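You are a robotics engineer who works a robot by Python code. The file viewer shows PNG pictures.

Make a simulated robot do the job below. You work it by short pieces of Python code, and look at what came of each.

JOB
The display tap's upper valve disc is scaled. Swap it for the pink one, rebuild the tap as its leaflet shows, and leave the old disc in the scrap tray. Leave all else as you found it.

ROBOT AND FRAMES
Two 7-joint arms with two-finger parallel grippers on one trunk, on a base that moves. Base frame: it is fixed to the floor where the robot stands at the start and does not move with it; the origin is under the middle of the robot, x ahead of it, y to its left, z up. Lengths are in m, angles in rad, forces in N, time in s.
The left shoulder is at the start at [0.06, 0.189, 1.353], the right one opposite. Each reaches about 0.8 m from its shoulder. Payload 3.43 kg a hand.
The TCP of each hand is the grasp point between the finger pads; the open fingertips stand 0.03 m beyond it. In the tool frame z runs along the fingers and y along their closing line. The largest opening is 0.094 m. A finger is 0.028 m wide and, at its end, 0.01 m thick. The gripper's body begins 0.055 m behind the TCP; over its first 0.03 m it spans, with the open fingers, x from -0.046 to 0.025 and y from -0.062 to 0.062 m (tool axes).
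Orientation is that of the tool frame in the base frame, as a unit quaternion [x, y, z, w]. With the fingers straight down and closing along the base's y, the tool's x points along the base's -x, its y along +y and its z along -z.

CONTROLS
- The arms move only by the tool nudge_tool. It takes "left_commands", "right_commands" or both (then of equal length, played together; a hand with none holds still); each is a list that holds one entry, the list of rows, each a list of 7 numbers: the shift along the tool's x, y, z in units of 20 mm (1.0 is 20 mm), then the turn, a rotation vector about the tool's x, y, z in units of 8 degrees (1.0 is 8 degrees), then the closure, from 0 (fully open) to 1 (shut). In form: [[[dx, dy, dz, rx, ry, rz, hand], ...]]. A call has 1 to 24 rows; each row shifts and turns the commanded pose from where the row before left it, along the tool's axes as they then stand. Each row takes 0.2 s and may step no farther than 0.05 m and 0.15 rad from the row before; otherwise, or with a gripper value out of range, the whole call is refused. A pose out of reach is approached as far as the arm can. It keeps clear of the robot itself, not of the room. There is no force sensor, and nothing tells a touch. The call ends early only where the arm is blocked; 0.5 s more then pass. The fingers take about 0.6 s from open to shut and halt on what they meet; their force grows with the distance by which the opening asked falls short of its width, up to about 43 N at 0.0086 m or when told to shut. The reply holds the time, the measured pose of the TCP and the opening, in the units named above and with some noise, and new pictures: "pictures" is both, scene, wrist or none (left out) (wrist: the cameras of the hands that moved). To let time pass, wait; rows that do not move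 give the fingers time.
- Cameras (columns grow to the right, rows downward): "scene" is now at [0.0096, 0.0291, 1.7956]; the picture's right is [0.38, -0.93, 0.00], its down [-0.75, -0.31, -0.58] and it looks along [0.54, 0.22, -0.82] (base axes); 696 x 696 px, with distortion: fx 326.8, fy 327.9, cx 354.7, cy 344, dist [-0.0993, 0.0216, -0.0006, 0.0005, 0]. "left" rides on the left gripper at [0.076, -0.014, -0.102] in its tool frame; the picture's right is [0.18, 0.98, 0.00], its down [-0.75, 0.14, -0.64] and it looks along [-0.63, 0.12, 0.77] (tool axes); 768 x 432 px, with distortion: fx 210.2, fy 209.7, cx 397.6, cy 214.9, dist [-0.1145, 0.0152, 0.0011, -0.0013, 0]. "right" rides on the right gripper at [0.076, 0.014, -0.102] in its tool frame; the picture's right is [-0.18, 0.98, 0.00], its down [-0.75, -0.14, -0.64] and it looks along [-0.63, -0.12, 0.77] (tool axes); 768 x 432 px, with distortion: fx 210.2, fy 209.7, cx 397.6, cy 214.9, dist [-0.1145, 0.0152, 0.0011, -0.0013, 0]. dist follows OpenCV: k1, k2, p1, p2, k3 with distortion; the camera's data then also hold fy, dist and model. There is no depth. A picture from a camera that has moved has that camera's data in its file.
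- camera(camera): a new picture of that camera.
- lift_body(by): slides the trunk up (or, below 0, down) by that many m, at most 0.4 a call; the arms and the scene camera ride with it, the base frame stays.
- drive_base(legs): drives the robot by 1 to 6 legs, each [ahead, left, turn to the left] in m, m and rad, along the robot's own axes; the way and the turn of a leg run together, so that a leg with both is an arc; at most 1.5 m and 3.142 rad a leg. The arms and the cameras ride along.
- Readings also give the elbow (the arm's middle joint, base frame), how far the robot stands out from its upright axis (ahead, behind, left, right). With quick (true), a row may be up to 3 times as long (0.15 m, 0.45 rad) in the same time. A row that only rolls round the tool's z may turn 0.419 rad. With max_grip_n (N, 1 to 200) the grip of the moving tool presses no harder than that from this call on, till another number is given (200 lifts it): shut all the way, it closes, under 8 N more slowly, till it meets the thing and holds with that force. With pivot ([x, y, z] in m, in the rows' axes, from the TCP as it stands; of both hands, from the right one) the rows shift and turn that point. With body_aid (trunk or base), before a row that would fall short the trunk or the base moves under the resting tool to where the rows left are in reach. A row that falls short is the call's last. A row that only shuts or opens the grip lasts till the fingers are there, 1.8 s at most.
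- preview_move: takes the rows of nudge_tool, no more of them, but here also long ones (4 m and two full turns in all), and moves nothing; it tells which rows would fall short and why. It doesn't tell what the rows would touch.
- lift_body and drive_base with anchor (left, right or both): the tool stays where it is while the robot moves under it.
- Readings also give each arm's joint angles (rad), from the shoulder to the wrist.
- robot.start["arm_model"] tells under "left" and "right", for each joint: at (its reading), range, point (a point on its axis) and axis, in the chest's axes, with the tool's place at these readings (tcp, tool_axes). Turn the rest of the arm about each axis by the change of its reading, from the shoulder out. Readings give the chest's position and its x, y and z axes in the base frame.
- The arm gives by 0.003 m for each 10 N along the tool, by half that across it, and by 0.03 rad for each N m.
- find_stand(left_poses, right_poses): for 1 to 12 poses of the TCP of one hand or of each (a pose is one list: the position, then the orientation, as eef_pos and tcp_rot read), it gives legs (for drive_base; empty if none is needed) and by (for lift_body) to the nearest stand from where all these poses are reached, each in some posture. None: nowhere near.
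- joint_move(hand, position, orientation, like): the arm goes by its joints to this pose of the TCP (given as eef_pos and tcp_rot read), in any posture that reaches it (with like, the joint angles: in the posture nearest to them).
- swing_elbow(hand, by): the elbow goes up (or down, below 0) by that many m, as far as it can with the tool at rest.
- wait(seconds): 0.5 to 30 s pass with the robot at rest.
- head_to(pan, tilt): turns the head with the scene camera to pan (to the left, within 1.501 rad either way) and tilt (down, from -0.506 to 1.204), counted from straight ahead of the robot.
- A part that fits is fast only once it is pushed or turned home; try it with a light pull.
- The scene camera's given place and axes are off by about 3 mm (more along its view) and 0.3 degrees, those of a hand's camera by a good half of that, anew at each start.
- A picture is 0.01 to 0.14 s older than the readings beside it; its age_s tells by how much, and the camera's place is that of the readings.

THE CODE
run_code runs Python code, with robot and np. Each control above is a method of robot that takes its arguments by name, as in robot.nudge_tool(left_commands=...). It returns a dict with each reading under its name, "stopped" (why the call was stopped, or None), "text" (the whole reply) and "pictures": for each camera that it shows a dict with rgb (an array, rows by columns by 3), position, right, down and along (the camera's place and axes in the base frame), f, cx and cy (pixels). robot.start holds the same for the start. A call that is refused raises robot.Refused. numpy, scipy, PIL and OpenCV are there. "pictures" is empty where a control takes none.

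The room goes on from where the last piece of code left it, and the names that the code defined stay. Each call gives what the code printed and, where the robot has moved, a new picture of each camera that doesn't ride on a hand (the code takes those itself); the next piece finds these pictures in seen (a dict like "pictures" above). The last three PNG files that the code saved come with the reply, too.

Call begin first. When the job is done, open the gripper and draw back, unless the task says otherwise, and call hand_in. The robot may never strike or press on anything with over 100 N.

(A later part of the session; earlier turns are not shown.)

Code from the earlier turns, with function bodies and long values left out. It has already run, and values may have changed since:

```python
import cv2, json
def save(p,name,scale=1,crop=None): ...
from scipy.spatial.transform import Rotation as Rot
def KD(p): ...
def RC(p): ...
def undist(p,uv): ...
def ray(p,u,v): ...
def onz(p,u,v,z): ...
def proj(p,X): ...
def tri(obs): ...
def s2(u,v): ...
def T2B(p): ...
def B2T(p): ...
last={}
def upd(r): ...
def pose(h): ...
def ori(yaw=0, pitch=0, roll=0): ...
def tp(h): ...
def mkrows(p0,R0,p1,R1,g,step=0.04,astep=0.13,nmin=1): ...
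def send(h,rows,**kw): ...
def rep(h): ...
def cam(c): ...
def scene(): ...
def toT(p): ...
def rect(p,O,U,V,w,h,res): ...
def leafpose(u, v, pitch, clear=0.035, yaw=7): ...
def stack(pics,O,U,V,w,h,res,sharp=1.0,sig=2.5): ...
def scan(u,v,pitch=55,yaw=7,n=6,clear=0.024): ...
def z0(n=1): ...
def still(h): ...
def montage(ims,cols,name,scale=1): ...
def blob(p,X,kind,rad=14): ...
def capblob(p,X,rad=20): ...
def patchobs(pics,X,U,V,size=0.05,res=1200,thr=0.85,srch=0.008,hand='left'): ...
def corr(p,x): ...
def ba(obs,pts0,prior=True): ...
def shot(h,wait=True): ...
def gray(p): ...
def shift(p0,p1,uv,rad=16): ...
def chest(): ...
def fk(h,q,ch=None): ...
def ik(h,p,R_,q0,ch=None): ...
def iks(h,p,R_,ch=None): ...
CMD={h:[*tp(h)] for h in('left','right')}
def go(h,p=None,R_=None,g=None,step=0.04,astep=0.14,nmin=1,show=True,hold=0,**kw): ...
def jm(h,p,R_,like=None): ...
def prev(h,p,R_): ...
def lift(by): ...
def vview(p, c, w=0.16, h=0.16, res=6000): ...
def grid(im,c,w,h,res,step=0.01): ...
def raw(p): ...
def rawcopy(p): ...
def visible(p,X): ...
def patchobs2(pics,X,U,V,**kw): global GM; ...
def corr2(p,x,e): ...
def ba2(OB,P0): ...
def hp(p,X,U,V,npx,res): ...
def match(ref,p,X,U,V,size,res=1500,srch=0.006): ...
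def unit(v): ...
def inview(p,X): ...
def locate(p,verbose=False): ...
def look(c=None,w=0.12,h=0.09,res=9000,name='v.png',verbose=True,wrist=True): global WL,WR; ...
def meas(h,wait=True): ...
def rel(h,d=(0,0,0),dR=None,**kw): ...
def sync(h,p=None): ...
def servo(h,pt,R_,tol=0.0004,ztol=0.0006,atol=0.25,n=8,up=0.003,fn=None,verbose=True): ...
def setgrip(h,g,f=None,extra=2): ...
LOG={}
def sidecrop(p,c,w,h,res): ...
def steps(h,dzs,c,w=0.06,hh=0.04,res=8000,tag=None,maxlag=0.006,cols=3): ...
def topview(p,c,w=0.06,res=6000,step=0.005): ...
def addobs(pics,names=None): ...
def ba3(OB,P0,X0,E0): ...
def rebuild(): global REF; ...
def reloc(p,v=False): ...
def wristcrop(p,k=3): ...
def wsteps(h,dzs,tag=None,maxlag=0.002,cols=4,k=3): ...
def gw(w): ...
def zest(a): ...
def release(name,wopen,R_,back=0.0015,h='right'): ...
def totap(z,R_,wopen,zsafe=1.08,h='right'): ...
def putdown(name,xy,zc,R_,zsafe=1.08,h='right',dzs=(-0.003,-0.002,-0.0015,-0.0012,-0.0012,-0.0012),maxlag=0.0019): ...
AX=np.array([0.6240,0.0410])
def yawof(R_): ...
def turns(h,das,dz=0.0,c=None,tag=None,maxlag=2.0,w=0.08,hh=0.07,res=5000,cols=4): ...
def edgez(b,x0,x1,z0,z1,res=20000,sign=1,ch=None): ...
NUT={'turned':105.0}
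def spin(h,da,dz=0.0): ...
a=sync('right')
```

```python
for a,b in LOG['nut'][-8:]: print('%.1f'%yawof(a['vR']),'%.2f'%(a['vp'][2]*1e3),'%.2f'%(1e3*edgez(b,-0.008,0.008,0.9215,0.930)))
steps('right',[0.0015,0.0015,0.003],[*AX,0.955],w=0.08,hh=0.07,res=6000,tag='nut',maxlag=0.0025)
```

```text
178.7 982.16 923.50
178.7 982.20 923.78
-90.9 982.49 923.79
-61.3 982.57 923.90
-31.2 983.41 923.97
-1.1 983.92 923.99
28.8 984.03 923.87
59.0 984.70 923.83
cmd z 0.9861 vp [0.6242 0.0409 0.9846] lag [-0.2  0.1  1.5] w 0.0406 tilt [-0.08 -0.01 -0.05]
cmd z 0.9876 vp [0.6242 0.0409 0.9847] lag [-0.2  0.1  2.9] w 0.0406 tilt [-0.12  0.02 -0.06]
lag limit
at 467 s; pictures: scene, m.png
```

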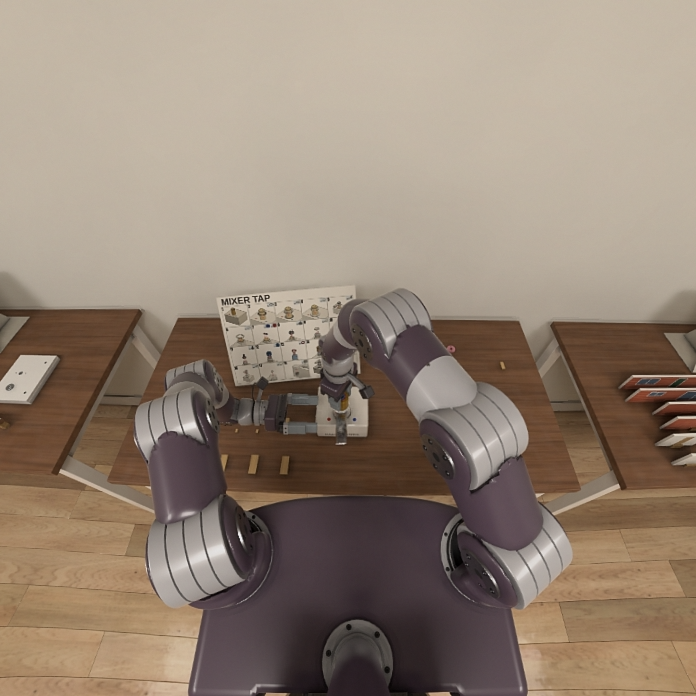

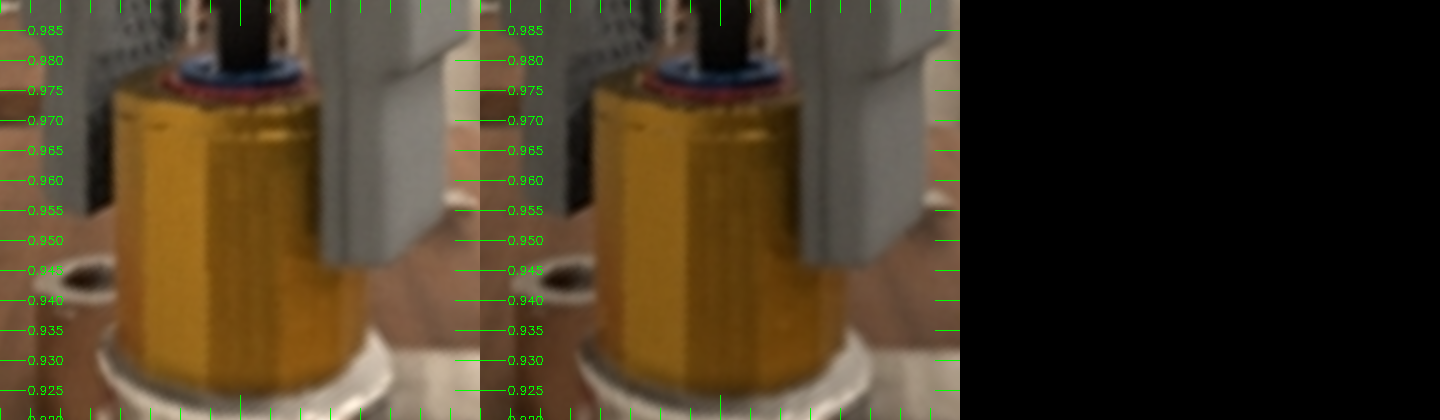

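```python
rel('right',(0,0,-0.0014),nmin=2)
turns('right',[15]*8,dz=0.002,tag='nut',cols=4); NUT['turned']+=120
```

```text
yaw cmd 74.0 is 73.8 vp [0.6242 0.0411 0.9844] lag [-0.2 -0.1  1.8] rot lag [ 0.2  -0.04  0.22] w 0.0406 nf 5 q7 -0.744
yaw cmd 89.0 is 88.9 vp [0.6243 0.0409 0.9843] lag [-0.3  0.1  2. ] rot lag [ 0.34 -0.02  0.17] w 0.0406 nf 9 q7 -1.004
yaw cmd 104.0 is 104.1 vp [0.6241 0.0411 0.9845] lag [-0.1 -0.1  2. ] rot lag [ 0.22  0.07 -0.03] w 0.0406 nf 10 q7 -1.269
yaw cmd 119.0 is 118.7 vp [0.6241 0.0409 0.9845] lag [-0.1  0.1  2.1] rot lag [0.18 0.18 0.4 ] w 0.0406 nf 11 q7 -1.52
yaw cmd 134.0 is 134.0 vp [0.6242 0.0408 0.985 ] lag [-0.2  0.2  1.6] rot lag [0.18 0.12 0.1 ] w 0.0406 nf 10 q7 -1.792
yaw cmd 149.0 is 148.8 vp [0.624  0.0412 0.9844] lag [ 0.  -0.2  2.3] rot lag [0.11 0.15 0.23] w 0.0406 nf 9 q7 -2.053
yaw cmd 164.0 is 163.9 vp [0.6243 0.0414 0.9846] lag [-0.3 -0.4  2.2] rot lag [ 0.04 -0.03  0.19] w 0.0406 nf 6 q7 -2.321
yaw cmd 179.0 is 178.8 vp [0.6239 0.0407 0.9845] lag [0.1 0.3 2.4] rot lag [-0.01 -0.1   0.28] w 0.0406 nf 3 q7 -2.585
at 479 s; pictures: scene, m.png
```

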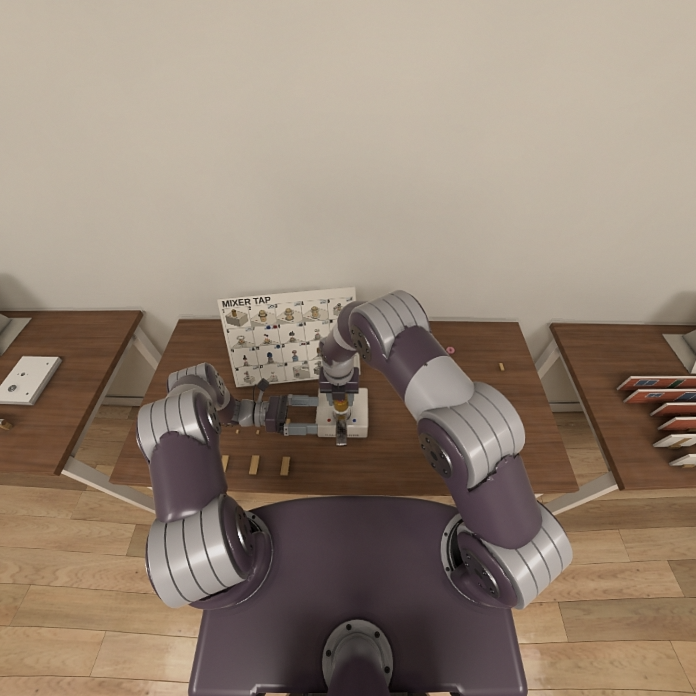

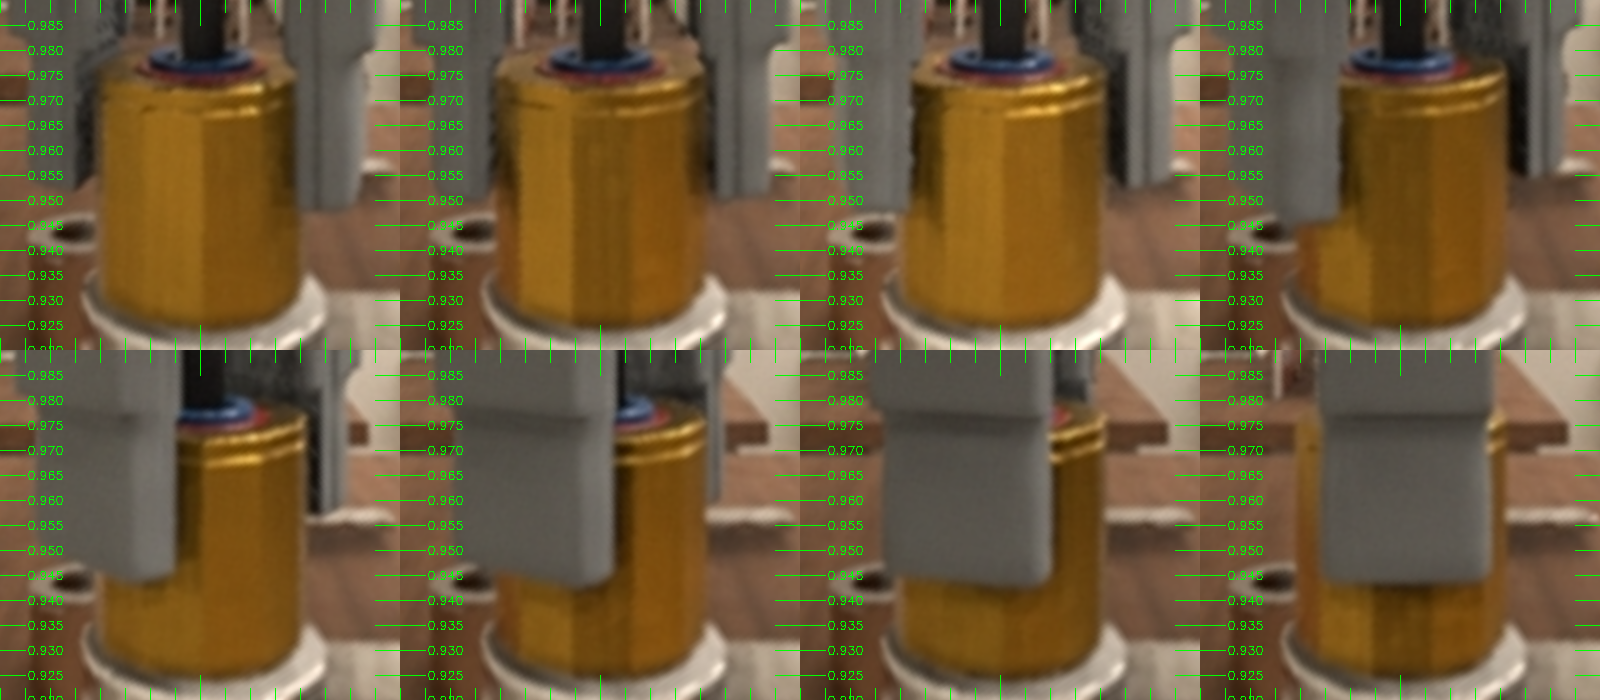

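```python
rel('right',(0,0,-0.0015),nmin=2)
L_=LOG['nut']; print([(i,round(yawof(a['vR']))) for i,(a,b) in enumerate(L_)])
ims=[sidecrop(L_[i][1],[*AX,0.953],0.06,0.07,9000) for i in (0,6,7,23,24,25)]
montage(ims,3,'m.png')
for i in range(len(L_)):
    b=L_[i][1]; print(i,round(yawof(L_[i][0]['vR'])),'%.2f'%(1e3*edgez(b,-0.008,0.008,0.9215,0.930)),b['position'],b['nf'])
print(last['chest position'])
```

```text
[(0, 74), (1, 74), (2, 74), (3, 76), (4, 78), (5, 82), (6, 89), (7, 104), (8, 119), (9, 134), (10, 149), (11, 164), (12, 179), (13, 179), (14, 179), (15, -91), (16, -61), (17, -31), (18, -1), (19, 29), (20, 59), (21, 59), (22, 59), (23, 74), (24, 89), (25, 104), (26, 119), (27, 134), (28, 149), (29, 164), (30, 179)]
0 74 922.52 [0.6301 0.2279 1.0157] 3
1 74 922.85 [0.6303 0.228  1.0156] 3
2 74 922.96 [0.6304 0.2283 1.0155] 3
3 76 923.03 [0.6302 0.2279 1.0156] 3
4 78 923.18 [0.6302 0.2279 1.0155] 3
5 82 923.09 [0.6301 0.2279 1.0156] 3
6 89 923.14 [0.6302 0.2279 1.0156] 3
7 104 923.24 [0.6302 0.2279 1.0156] 3
8 119 923.33 [0.6302 0.2279 1.0156] 3
9 134 923.35 [0.6302 0.2279 1.0156] 3
10 149 923.43 [0.6302 0.2279 1.0156] 3
11 164 923.37 [0.6302 0.2278 1.0154] 3
12 179 923.38 [0.6303 0.2283 1.0153] 3
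13 179 923.50 [0.6303 0.2279 1.0154] 3
14 179 923.78 [0.6308 0.2281 1.016 ] 3
15 -91 923.79 [0.6308 0.2276 1.016 ] 3
16 -61 923.90 [0.6307 0.228  1.0159] 3
17 -31 923.97 [0.6306 0.228  1.016 ] 3
18 -1 923.99 [0.6307 0.228  1.016 ] 3
19 29 923.87 [0.6305 0.228  1.016 ] 3
20 59 923.83 [0.6307 0.228  1.016 ] 3
21 59 923.77 [0.6309 0.2283 1.0159] 3
22 59 923.79 [0.6313 0.228  1.0158] 3
23 74 923.77 [0.6309 0.228  1.0158] 3
24 89 923.85 [0.6306 0.228  1.016 ] 3
25 104 923.78 [0.6309 0.228  1.0159] 3
26 119 923.86 [0.631  0.228  1.0158] 3
27 134 923.82 [0.6307 0.2283 1.0159] 3
28 149 923.90 [0.6306 0.228  1.016 ] 3
29 164 923.82 [0.6307 0.228  1.016 ] 3
30 179 923.85 [0.6307 0.228  1.016 ] 3
[0.1721, 0.0541, 1.2931]
at 479 s; pictures: scene, m.png
```

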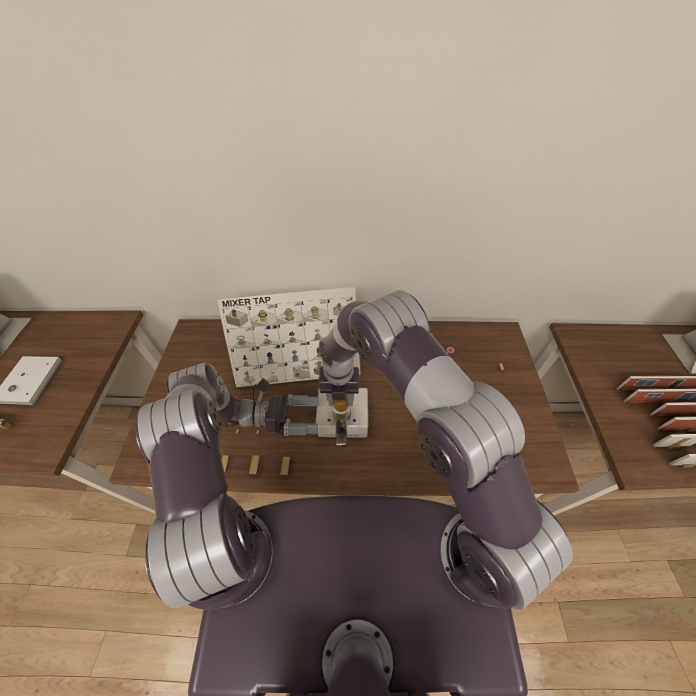

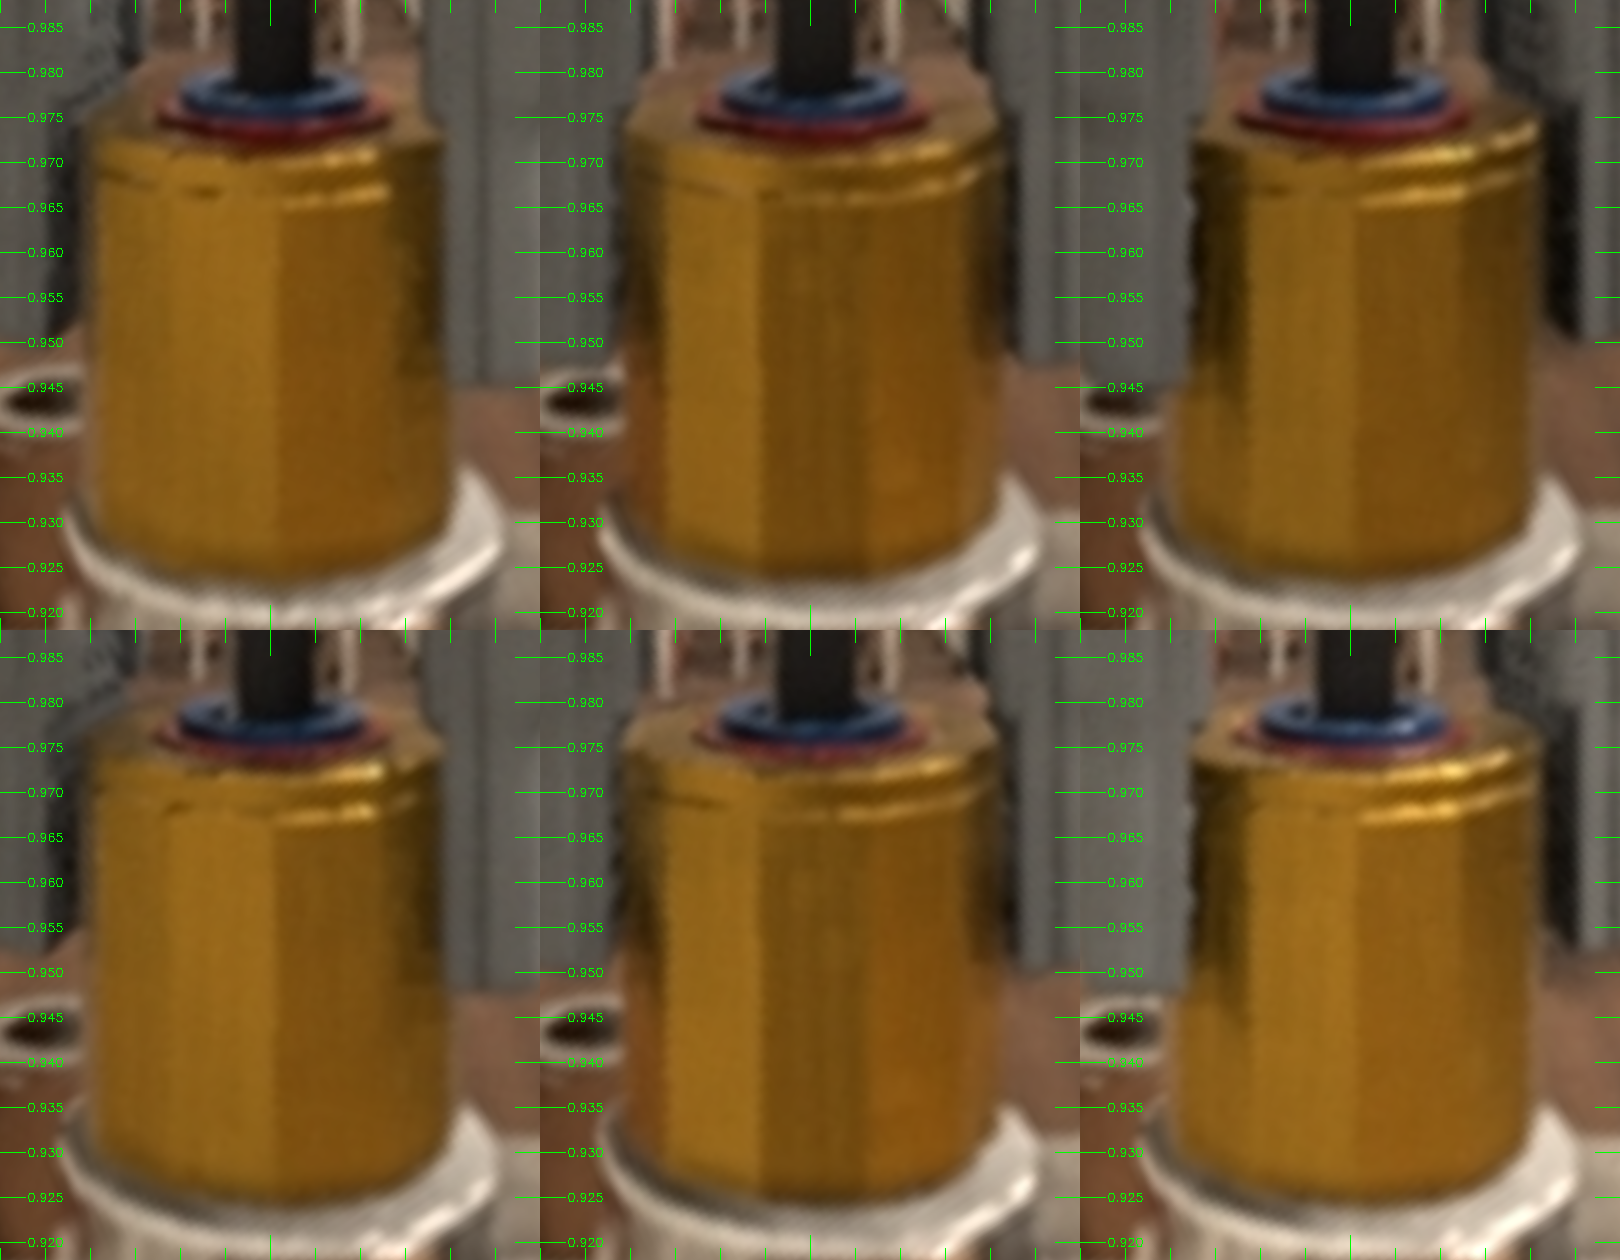

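```python
def vgray(b,c,w,h,res=10000): return cv2.cvtColor(vview(b,c,w,h,res)[0],cv2.COLOR_RGB2GRAY).astype(np.float32)
def vshift(b0,b1,x0,x1,z0,z1,res=10000,m=0.004):
    c=[*AX,(z0+z1)/2]; H=z1-z0+2*m; W=0.09
    A=vgray(b0,c,W,H,res); B=vgray(b1,c,W,H,res); f=lambda a:cv2.GaussianBlur(a,(0,0),3)-cv2.GaussianBlur(a,(0,0),20)
    A=f(A);B=f(B); k=int(m*res); i0=int((x0+W/2)*res); i1=int((x1+W/2)*res)
    c_=cv2.matchTemplate(B[:,i0-k:i1+k],A[k:-k,i0:i1],cv2.TM_CCOEFF_NORMED); j,i=np.unravel_index(c_.argmax(),c_.shape)
    return np.array([(i-k)/res*1e3,-(j-k)/res*1e3,c_.max()]).round(2)
for i in (0,2,7,9,23,25,27):
    print(i,'groove',vshift(L_[7][1],L_[i][1],0.004,0.016,0.963,0.973),'white ring',vshift(L_[7][1],L_[i][1],0.012,0.030,0.916,0.924),'stem',vshift(L_[7][1],L_[i][1],-0.006,0.006,0.991,0.997))
for i in (6,8,15,16,24,26):
    print(i,'groove',vshift(L_[6][1],L_[i][1],0.004,0.016,0.963,0.973),'white ring',vshift(L_[6][1],L_[i][1],0.012,0.030,0.916,0.924),'stem',vshift(L_[6][1],L_[i][1],-0.006,0.006,0.991,0.997))
```

```text
0 groove [-1.7  -0.3   0.87] white ring [0.3  0.3  0.93] stem [0.   0.   0.99]
2 groove [ 0.1  -0.1   0.93] white ring [0.5  0.4  0.93] stem [-0.1  -0.1   0.98]
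7 groove [0. 0. 1.] white ring [0. 0. 1.] stem [0. 0. 1.]
9 groove [0.   0.1  0.94] white ring [0.   0.1  0.97] stem [ 0.1 -0.2  0.8]
23 groove [-1.1   1.2   0.92] white ring [0.   0.3  0.95] stem [-0.3   0.2   0.97]
25 groove [-0.6   1.4   0.92] white ring [0.1  0.3  0.94] stem [-0.3   0.1   0.97]
27 groove [-0.1   1.6   0.89] white ring [0.2  0.3  0.93] stem [-0.1   0.    0.79]
6 groove [0. 0. 1.] white ring [0. 0. 1.] stem [0. 0. 1.]
8 groove [0.5  0.   0.86] white ring [-0.1   0.    0.99] stem [0. 0. 1.]
15 groove [0.8  0.8  0.97] white ring [-0.1   0.3   0.95] stem [-0.3   0.3   0.98]
16 groove [0.2  0.7  0.84] white ring [0.1  0.3  0.94] stem [-0.2   0.2   0.99]
24 groove [0.1  1.6  0.92] white ring [0.1  0.3  0.95] stem [-0.1   0.3   0.99]
26 groove [0.5  1.6  0.83] white ring [0.   0.3  0.94] stem [-0.3   0.1   0.97]
at 479 s; pictures: none, as the robot has not moved
```

```python
def unscrew_stroke():
    a=meas('right'); z=a['vp'][2]; CMD['right'][0][2]
    rel('right',(0,0,z-CMD['right'][0][2]),nmin=2)
    setgrip('right',gw(0.054),None,3)
    sync('right'); go('right',[*AX,0.9830],ori(179.05),show=False)
    spin('right',-300)
    a=servo('right',[*AX,0.9830],ori(-120.95),tol=0.0006,ztol=0.001,atol=0.35,n=4,verbose=False)
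    setgrip('right',1.0,30,4)
    a=sync('right'); print(a['vp'],a['w']); go('right',[*AX,a['vp'][2]+0.002],ori(-120.95),show=False)
    turns('right',[30]*10,dz=0.0015,tag='nut',cols=5,res=4000); NUT['turned']+=300
unscrew_stroke(); print(NUT)
```

```text
right width 0.0537
right width 0.041
[0.6236 0.0406 0.9832] 0.041
yaw cmd -91.0 is -90.9 vp [0.6235 0.0406 0.9833] lag [0.5 0.4 1.9] rot lag [ 0.11 -0.01 -0.01] w 0.041 nf 4 q7 2.126
yaw cmd -61.0 is -61.4 vp [0.624  0.0404 0.9839] lag [-0.   0.6  1.5] rot lag [ 0.03 -0.03  0.42] w 0.041 nf 8 q7 1.607
yaw cmd -31.0 is -31.2 vp [0.6244 0.0404 0.9843] lag [-0.4  0.6  1.2] rot lag [ 0.02 -0.01  0.22] w 0.041 nf 10 q7 1.08
yaw cmd -1.0 is -1.1 vp [0.6244 0.0409 0.9846] lag [-0.4  0.1  1. ] rot lag [0.09 0.07 0.16] w 0.041 nf 6 q7 0.555
yaw cmd 29.0 is 29.0 vp [0.6246 0.0409 0.9847] lag [-0.6  0.1  1.1] rot lag [-0.03  0.09  0.08] w 0.041 nf 4 q7 0.03
yaw cmd 59.0 is 59.1 vp [0.6243 0.0413 0.9857] lag [-0.3 -0.3  0.2] rot lag [ 0.09  0.06 -0.03] w 0.041 nf 2 q7 -0.494
yaw cmd 89.0 is 89.1 vp [0.6242 0.0412 0.9852] lag [-0.2 -0.2  0.8] rot lag [-0.04 -0.02 -0.07] w 0.041 nf 9 q7 -1.021
yaw cmd 119.0 is 118.7 vp [0.624  0.0411 0.9856] lag [-0.  -0.1  0.6] rot lag [-0.05 -0.08  0.33] w 0.041 nf 11 q7 -1.538
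yaw cmd 149.0 is 148.8 vp [0.6239 0.0414 0.9855] lag [ 0.1 -0.4  0.8] rot lag [-0.03 -0.07  0.25] w 0.041 nf 9 q7 -2.063
yaw cmd 179.0 is 179.1 vp [0.6238 0.0414 0.9857] lag [ 0.2 -0.4  0.7] rot lag [ 0.07 -0.04 -0.04] w 0.041 nf 3 q7 -2.59
{'turned': 705.0}
at 519 s; pictures: scene, m.png
```

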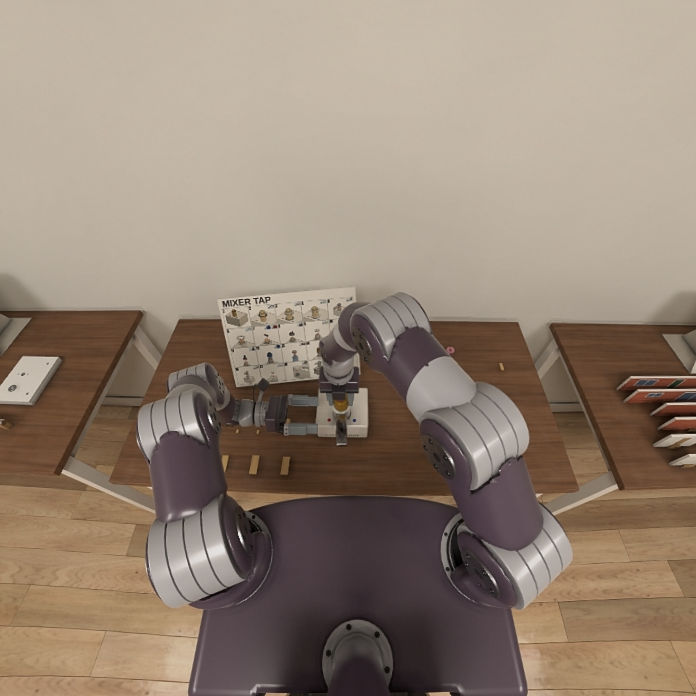

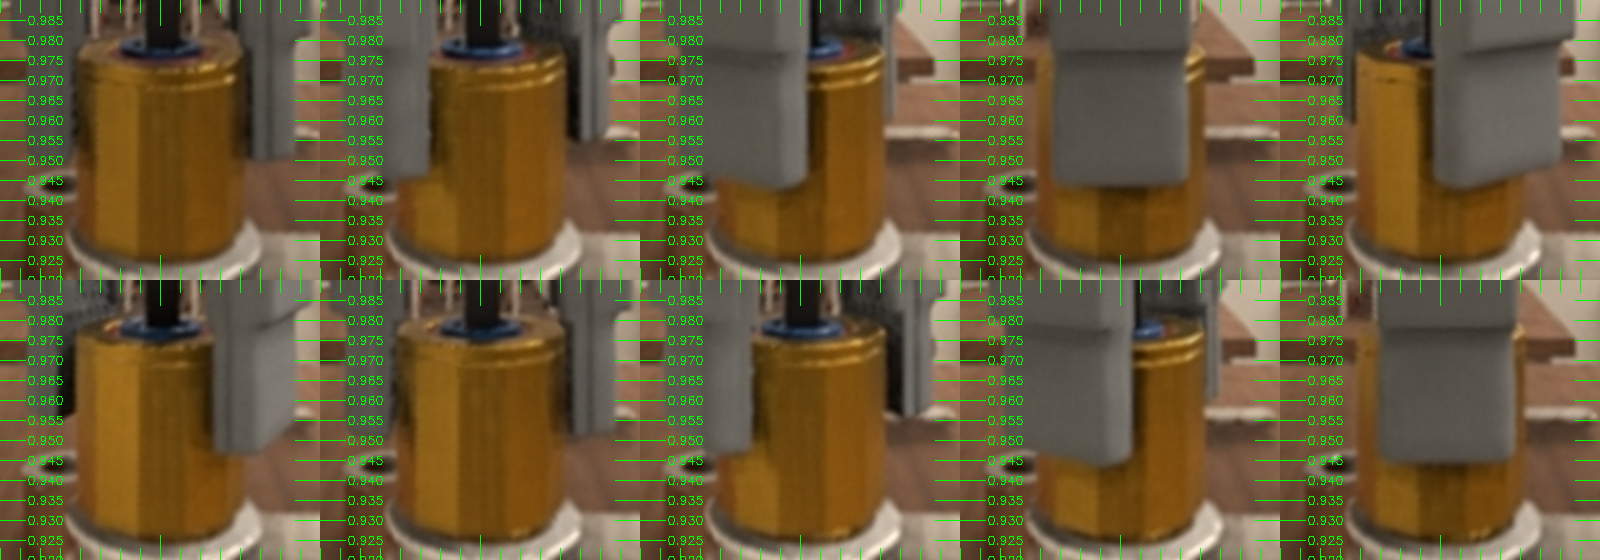

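```python
steps('right',[0.0012,0.0012,0.002],[*AX,0.955],w=0.08,hh=0.07,res=6000,tag='nut',maxlag=0.0024)
```

```text
cmd z 0.9876 vp [0.6238 0.0414 0.9857] lag [ 0.2 -0.4  1.9] w 0.041 tilt [-0.05  0.04  0.07]
cmd z 0.9888 vp [0.6238 0.0414 0.9857] lag [ 0.2 -0.4  3.1] w 0.041 tilt [-0.05  0.04  0.07]
lag limit
at 521 s; pictures: scene, m.png
```

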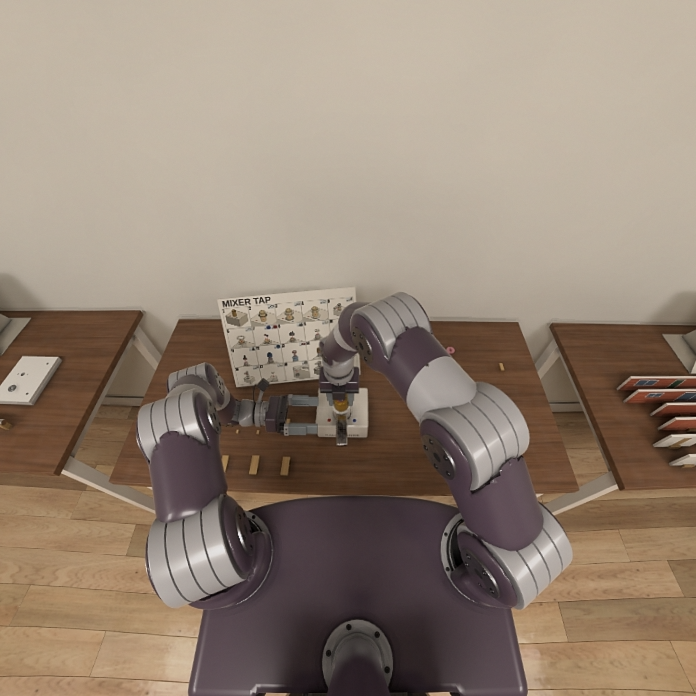

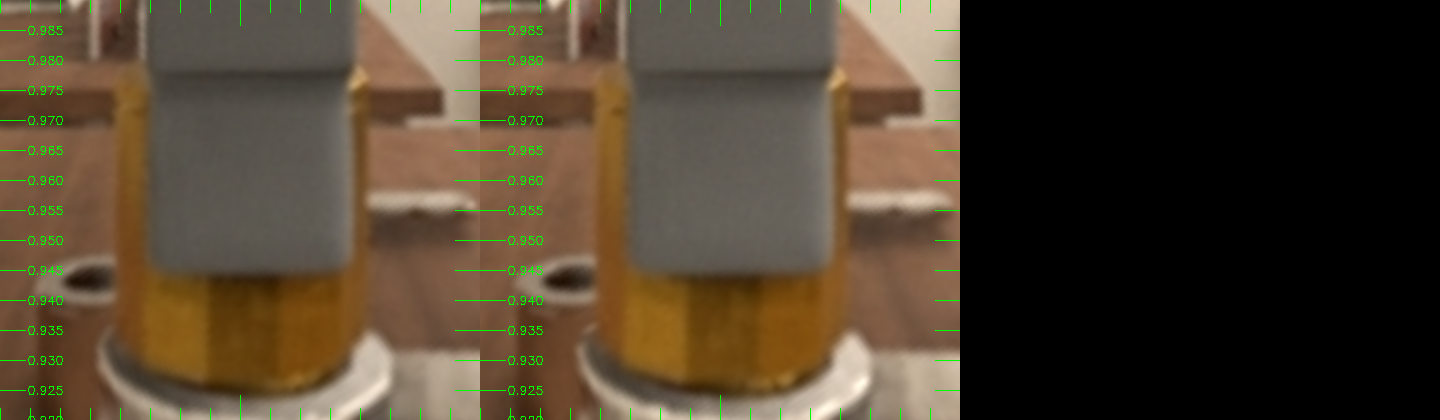

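```python
unscrew_stroke(); print(NUT)
```

```text
right width 0.0539
right width 0.0407
[0.6242 0.0418 0.9832] 0.0407
yaw cmd -91.0 is -91.1 vp [0.6234 0.0416 0.9826] lag [ 0.6 -0.6  2.7] rot lag [0.19 0.17 0.15] w 0.0407 nf 4 q7 2.133
yaw cmd -61.0 is -61.2 vp [0.6236 0.0413 0.9833] lag [ 0.4 -0.3  2.2] rot lag [0.09 0.02 0.21] w 0.0407 nf 8 q7 1.611
yaw cmd -31.0 is -31.0 vp [0.6235 0.041  0.9831] lag [0.5 0.  2.5] rot lag [-0.02  0.12  0.04] w 0.0407 nf 9 q7 1.082
yaw cmd -1.0 is -1.3 vp [0.6235 0.0407 0.9833] lag [0.5 0.3 2.3] rot lag [-0.08  0.09  0.34] w 0.0407 nf 6 q7 0.56
yaw cmd 29.0 is 28.9 vp [0.624  0.0403 0.9828] lag [-0.   0.7  3. ] rot lag [-0.18  0.04  0.17] w 0.0407 nf 4 q7 0.03
yaw cmd 59.0 is 58.9 vp [0.6239 0.0403 0.9841] lag [0.1 0.7 1.8] rot lag [-0.07  0.    0.19] w 0.0407 nf 2 q7 -0.494
yaw cmd 89.0 is 89.0 vp [0.6242 0.0402 0.9837] lag [-0.2  0.8  2.4] rot lag [-0.07 -0.    0.01] w 0.0407 nf 9 q7 -1.019
yaw cmd 119.0 is 118.9 vp [0.6243 0.0404 0.9838] lag [-0.3  0.6  2.4] rot lag [-0.07 -0.03  0.15] w 0.0407 nf 11 q7 -1.545
yaw cmd 149.0 is 148.8 vp [0.6247 0.041  0.9839] lag [-0.7  0.   2.4] rot lag [-0.03 -0.1   0.25] w 0.0407 nf 9 q7 -2.063
yaw cmd 179.0 is 179.0 vp [0.6247 0.041  0.9841] lag [-0.7  0.   2.3] rot lag [ 0.01 -0.13  0.07] w 0.0407 nf 3 q7 -2.588
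{'turned': 1005.0}
at 561 s; pictures: scene, m.png
```

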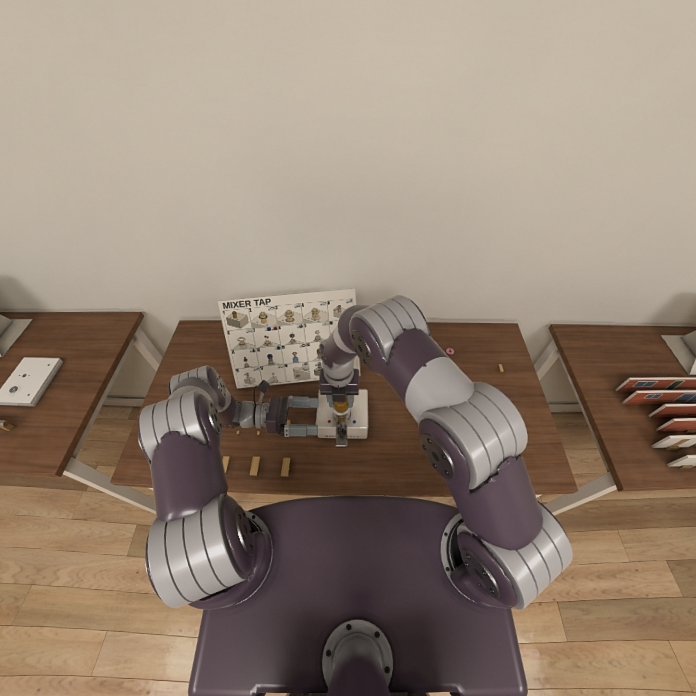

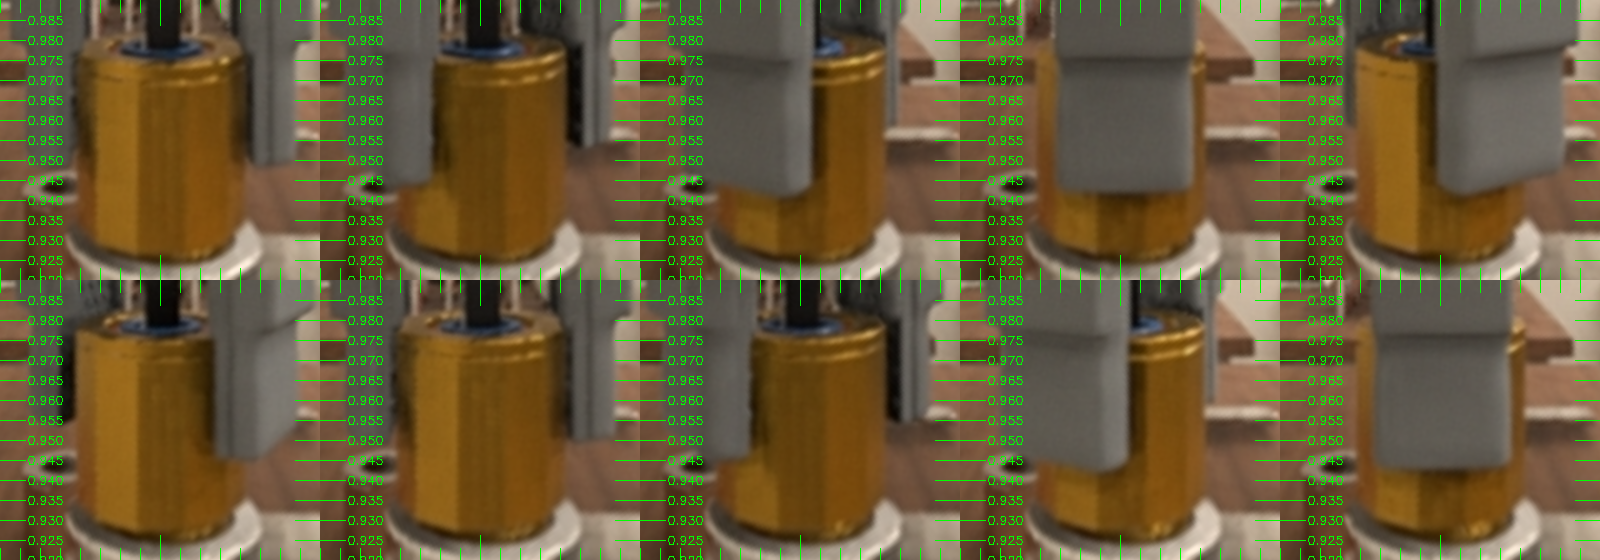

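```python
unscrew_stroke(); print(NUT)
```

```text
right width 0.0539
right width 0.0406
[0.6239 0.0413 0.9821] 0.0406
yaw cmd -91.0 is -91.2 vp [0.6236 0.0411 0.9822] lag [ 0.4 -0.1  1.9] rot lag [-0.04 -0.03  0.25] w 0.041 nf 4 q7 2.124
yaw cmd -61.0 is -61.3 vp [0.6235 0.041  0.9822] lag [ 0.5 -0.   2.1] rot lag [-0.01 -0.    0.4 ] w 0.041 nf 6 q7 1.604
yaw cmd -31.0 is -31.0 vp [0.6238 0.0408 0.9826] lag [0.2 0.2 1.9] rot lag [ 0.01 -0.02  0.04] w 0.041 nf 9 q7 1.075
yaw cmd -1.0 is -1.2 vp [0.6238 0.0407 0.9827] lag [0.2 0.3 1.8] rot lag [0.   0.03 0.26] w 0.041 nf 6 q7 0.555
yaw cmd 29.0 is 28.9 vp [0.624  0.0406 0.9826] lag [-0.   0.4  2.1] rot lag [-0.02  0.08  0.16] w 0.041 nf 4 q7 0.03
yaw cmd 59.0 is 58.7 vp [0.6241 0.0403 0.9834] lag [-0.1  0.7  1.4] rot lag [-0.08 -0.    0.33] w 0.041 nf 2 q7 -0.492
yaw cmd 89.0 is 88.8 vp [0.6242 0.0406 0.9829] lag [-0.2  0.4  2. ] rot lag [-0.03  0.08  0.27] w 0.041 nf 9 q7 -1.014
yaw cmd 119.0 is 118.9 vp [0.6242 0.0407 0.9836] lag [-0.2  0.3  1.4] rot lag [0.05 0.01 0.19] w 0.041 nf 11 q7 -1.539
yaw cmd 149.0 is 148.7 vp [0.6245 0.041  0.9835] lag [-0.5 -0.   1.7] rot lag [-0.06 -0.05  0.31] w 0.041 nf 9 q7 -2.065
yaw cmd 179.0 is 179.1 vp [0.6248 0.0417 0.9836] lag [-0.8 -0.7  1.7] rot lag [ 0.02 -0.07 -0.02] w 0.041 nf 3 q7 -2.592
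{'turned': 1305.0}
at 598 s; pictures: scene, m.png
```

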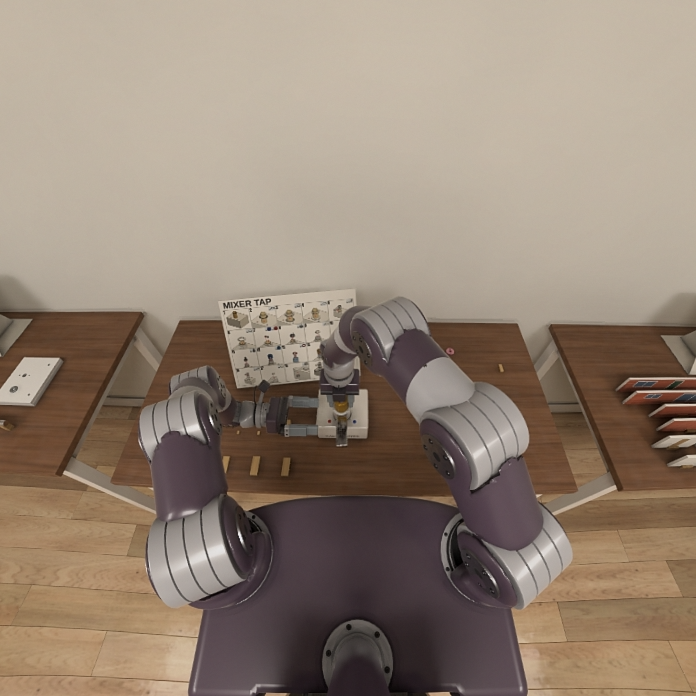

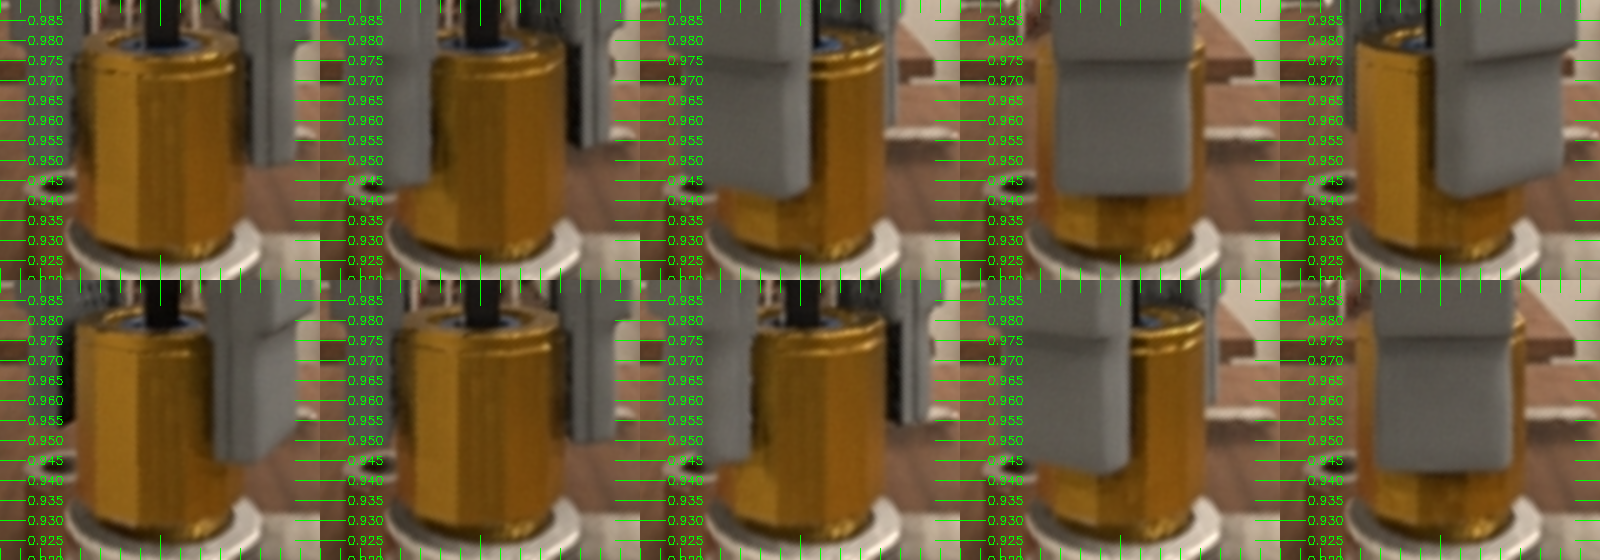

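```python
steps('right',[0.0013],[*AX,0.955],w=0.08,hh=0.07,res=6000,tag='nut',maxlag=0.0024)
a=LOG['nut'][-1][0]
if CMD['right'][0][2]-a['vp'][2]>0.0022: unscrew_stroke(); print(NUT)
```

```text
cmd z 0.9866 vp [0.6248 0.0417 0.9836] lag [-0.8 -0.7  3. ] w 0.041 tilt [-0.01  0.07  0.02]
lag limit
right width 0.0537
right width 0.0407
[0.6235 0.0414 0.9831] 0.0407
yaw cmd -91.0 is -91.2 vp [0.6236 0.0413 0.9834] lag [ 0.4 -0.3  1.8] rot lag [ 0.04 -0.05  0.23] w 0.041 nf 4 q7 2.126
yaw cmd -61.0 is -60.8 vp [0.6237 0.0411 0.9836] lag [ 0.3 -0.1  1.7] rot lag [ 0.03 -0.09 -0.18] w 0.041 nf 8 q7 1.595
yaw cmd -31.0 is -31.1 vp [0.6236 0.0407 0.9834] lag [0.4 0.3 2.1] rot lag [-0.11  0.02  0.12] w 0.041 nf 10 q7 1.075
yaw cmd -1.0 is -0.9 vp [0.624  0.0409 0.9839] lag [0.  0.1 1.7] rot lag [-0.01 -0.07 -0.07] w 0.041 nf 6 q7 0.55
yaw cmd 29.0 is 29.2 vp [0.6247 0.0405 0.9839] lag [-0.7  0.5  1.8] rot lag [-0.15 -0.1  -0.13] w 0.041 nf 4 q7 0.017
yaw cmd 59.0 is 59.0 vp [0.6245 0.0405 0.9843] lag [-0.5  0.5  1.5] rot lag [-0.02 -0.02  0.03] w 0.041 nf 2 q7 -0.499
yaw cmd 89.0 is 89.3 vp [0.6249 0.0402 0.9843] lag [-0.9  0.8  1.7] rot lag [-0.33 -0.23 -0.29] w 0.041 nf 9 q7 -1.035
yaw cmd 119.0 is 119.2 vp [0.6247 0.0404 0.9841] lag [-0.7  0.6  1.9] rot lag [-0.22 -0.17 -0.18] w 0.041 nf 11 q7 -1.555
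yaw cmd 149.0 is 149.3 vp [0.6251 0.0411 0.984 ] lag [-1.1 -0.1  2.2] rot lag [-0.03 -0.28 -0.23] w 0.041 nf 9 q7 -2.075
yaw cmd 179.0 is 179.0 vp [0.6246 0.0407 0.9848] lag [-0.6  0.3  1.5] rot lag [-0.14  0.2   0.04] w 0.041 nf 3 q7 -2.587
{'turned': 1605.0}
at 638 s; pictures: scene, m.png
```

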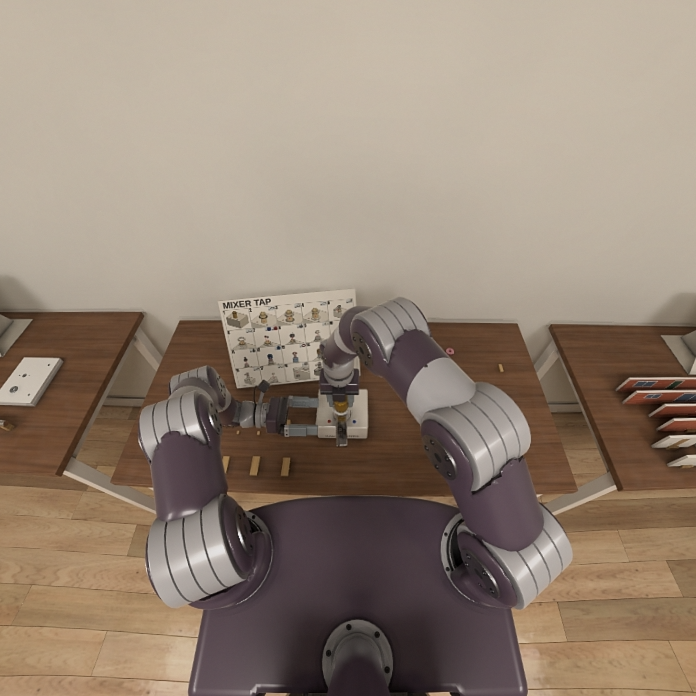

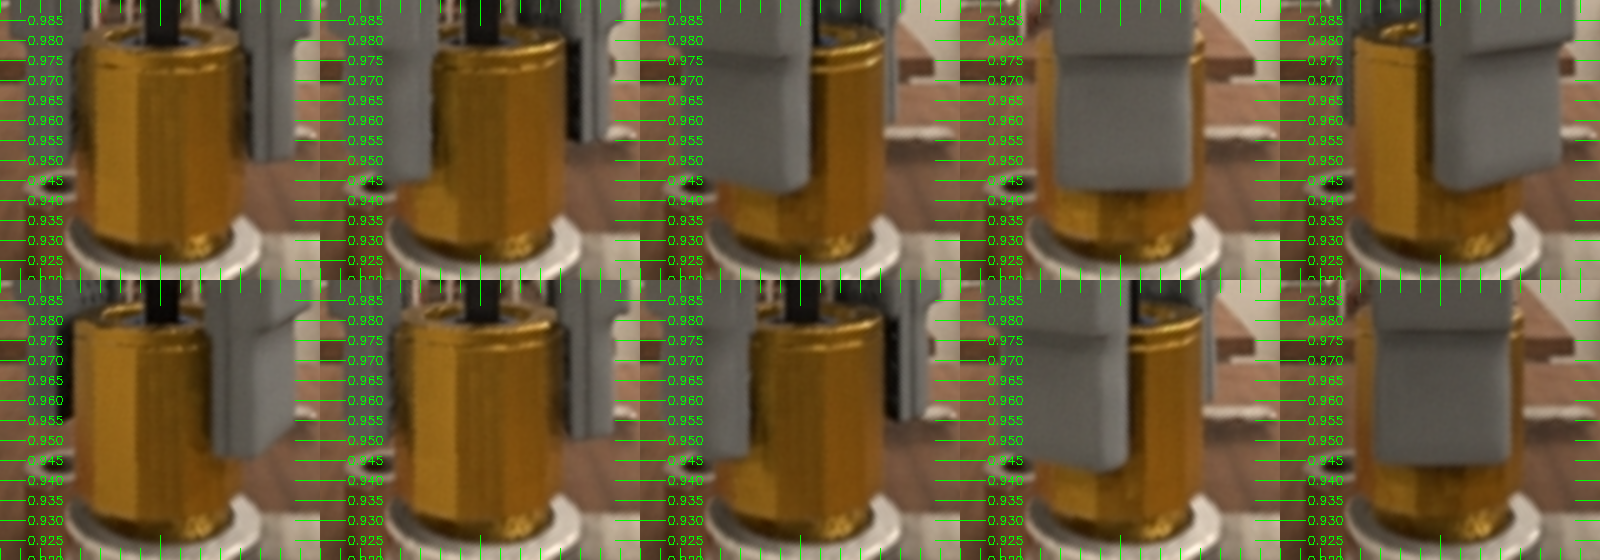

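```python
steps('right',[0.0015],[*AX,0.955],w=0.08,hh=0.07,res=6000,tag='nut',maxlag=0.0024)
a=LOG['nut'][-1][0]
if CMD['right'][0][2]-a['vp'][2]>0.0026: unscrew_stroke(); print(NUT)
```

```text
cmd z 0.9878 vp [0.6245 0.041  0.9855] lag [-0.5  0.   2.3] w 0.041 tilt [ 0.11 -0.12 -0.06]
at 639 s; pictures: scene, m.png
```

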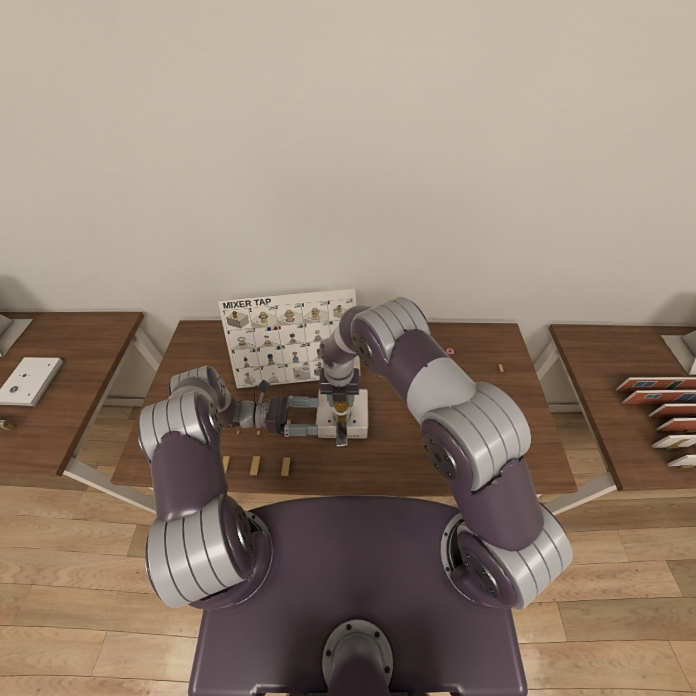

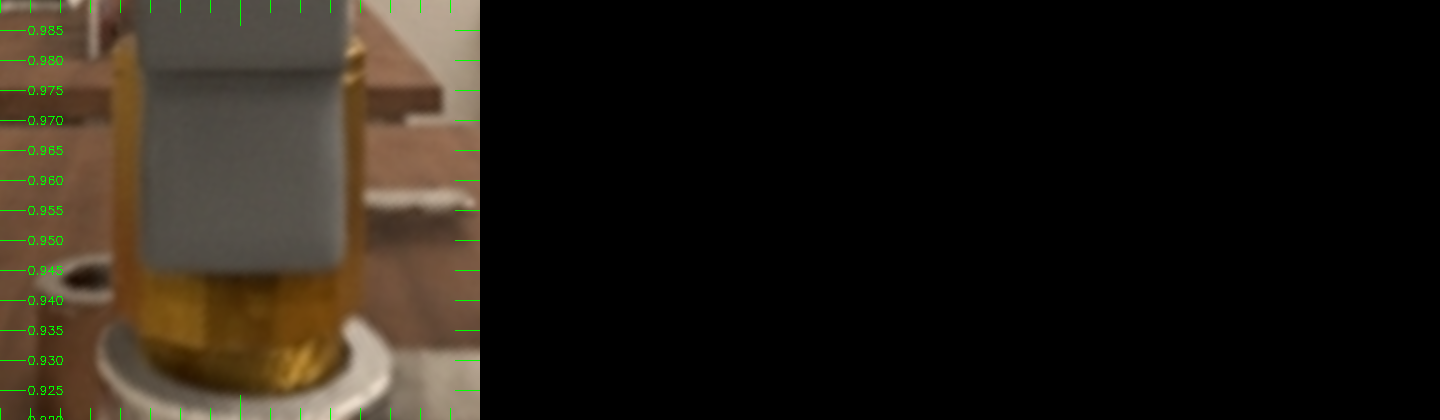

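```python
steps('right',[0.001,0.0015,0.002,0.003],[*AX,0.955],w=0.08,hh=0.07,res=6000,tag='nut',maxlag=0.0036,cols=4)
```

```text
cmd z 0.9888 vp [0.6245 0.041  0.9859] lag [-0.5  0.   3. ] w 0.041 tilt [ 0.1  -0.09 -0.05]
cmd z 0.9903 vp [0.6251 0.0406 0.9876] lag [-1.1  0.4  2.7] w 0.041 tilt [ 0.13 -0.22 -0.09]
cmd z 0.9923 vp [0.6253 0.0408 0.9895] lag [-1.3  0.2  2.8] w 0.041 tilt [ 0.11 -0.25 -0.05]
cmd z 0.9953 vp [0.6255 0.0415 0.9928] lag [-1.5 -0.5  2.5] w 0.041 tilt [ 0.02 -0.26 -0.07]
at 643 s; pictures: scene, m.png
```

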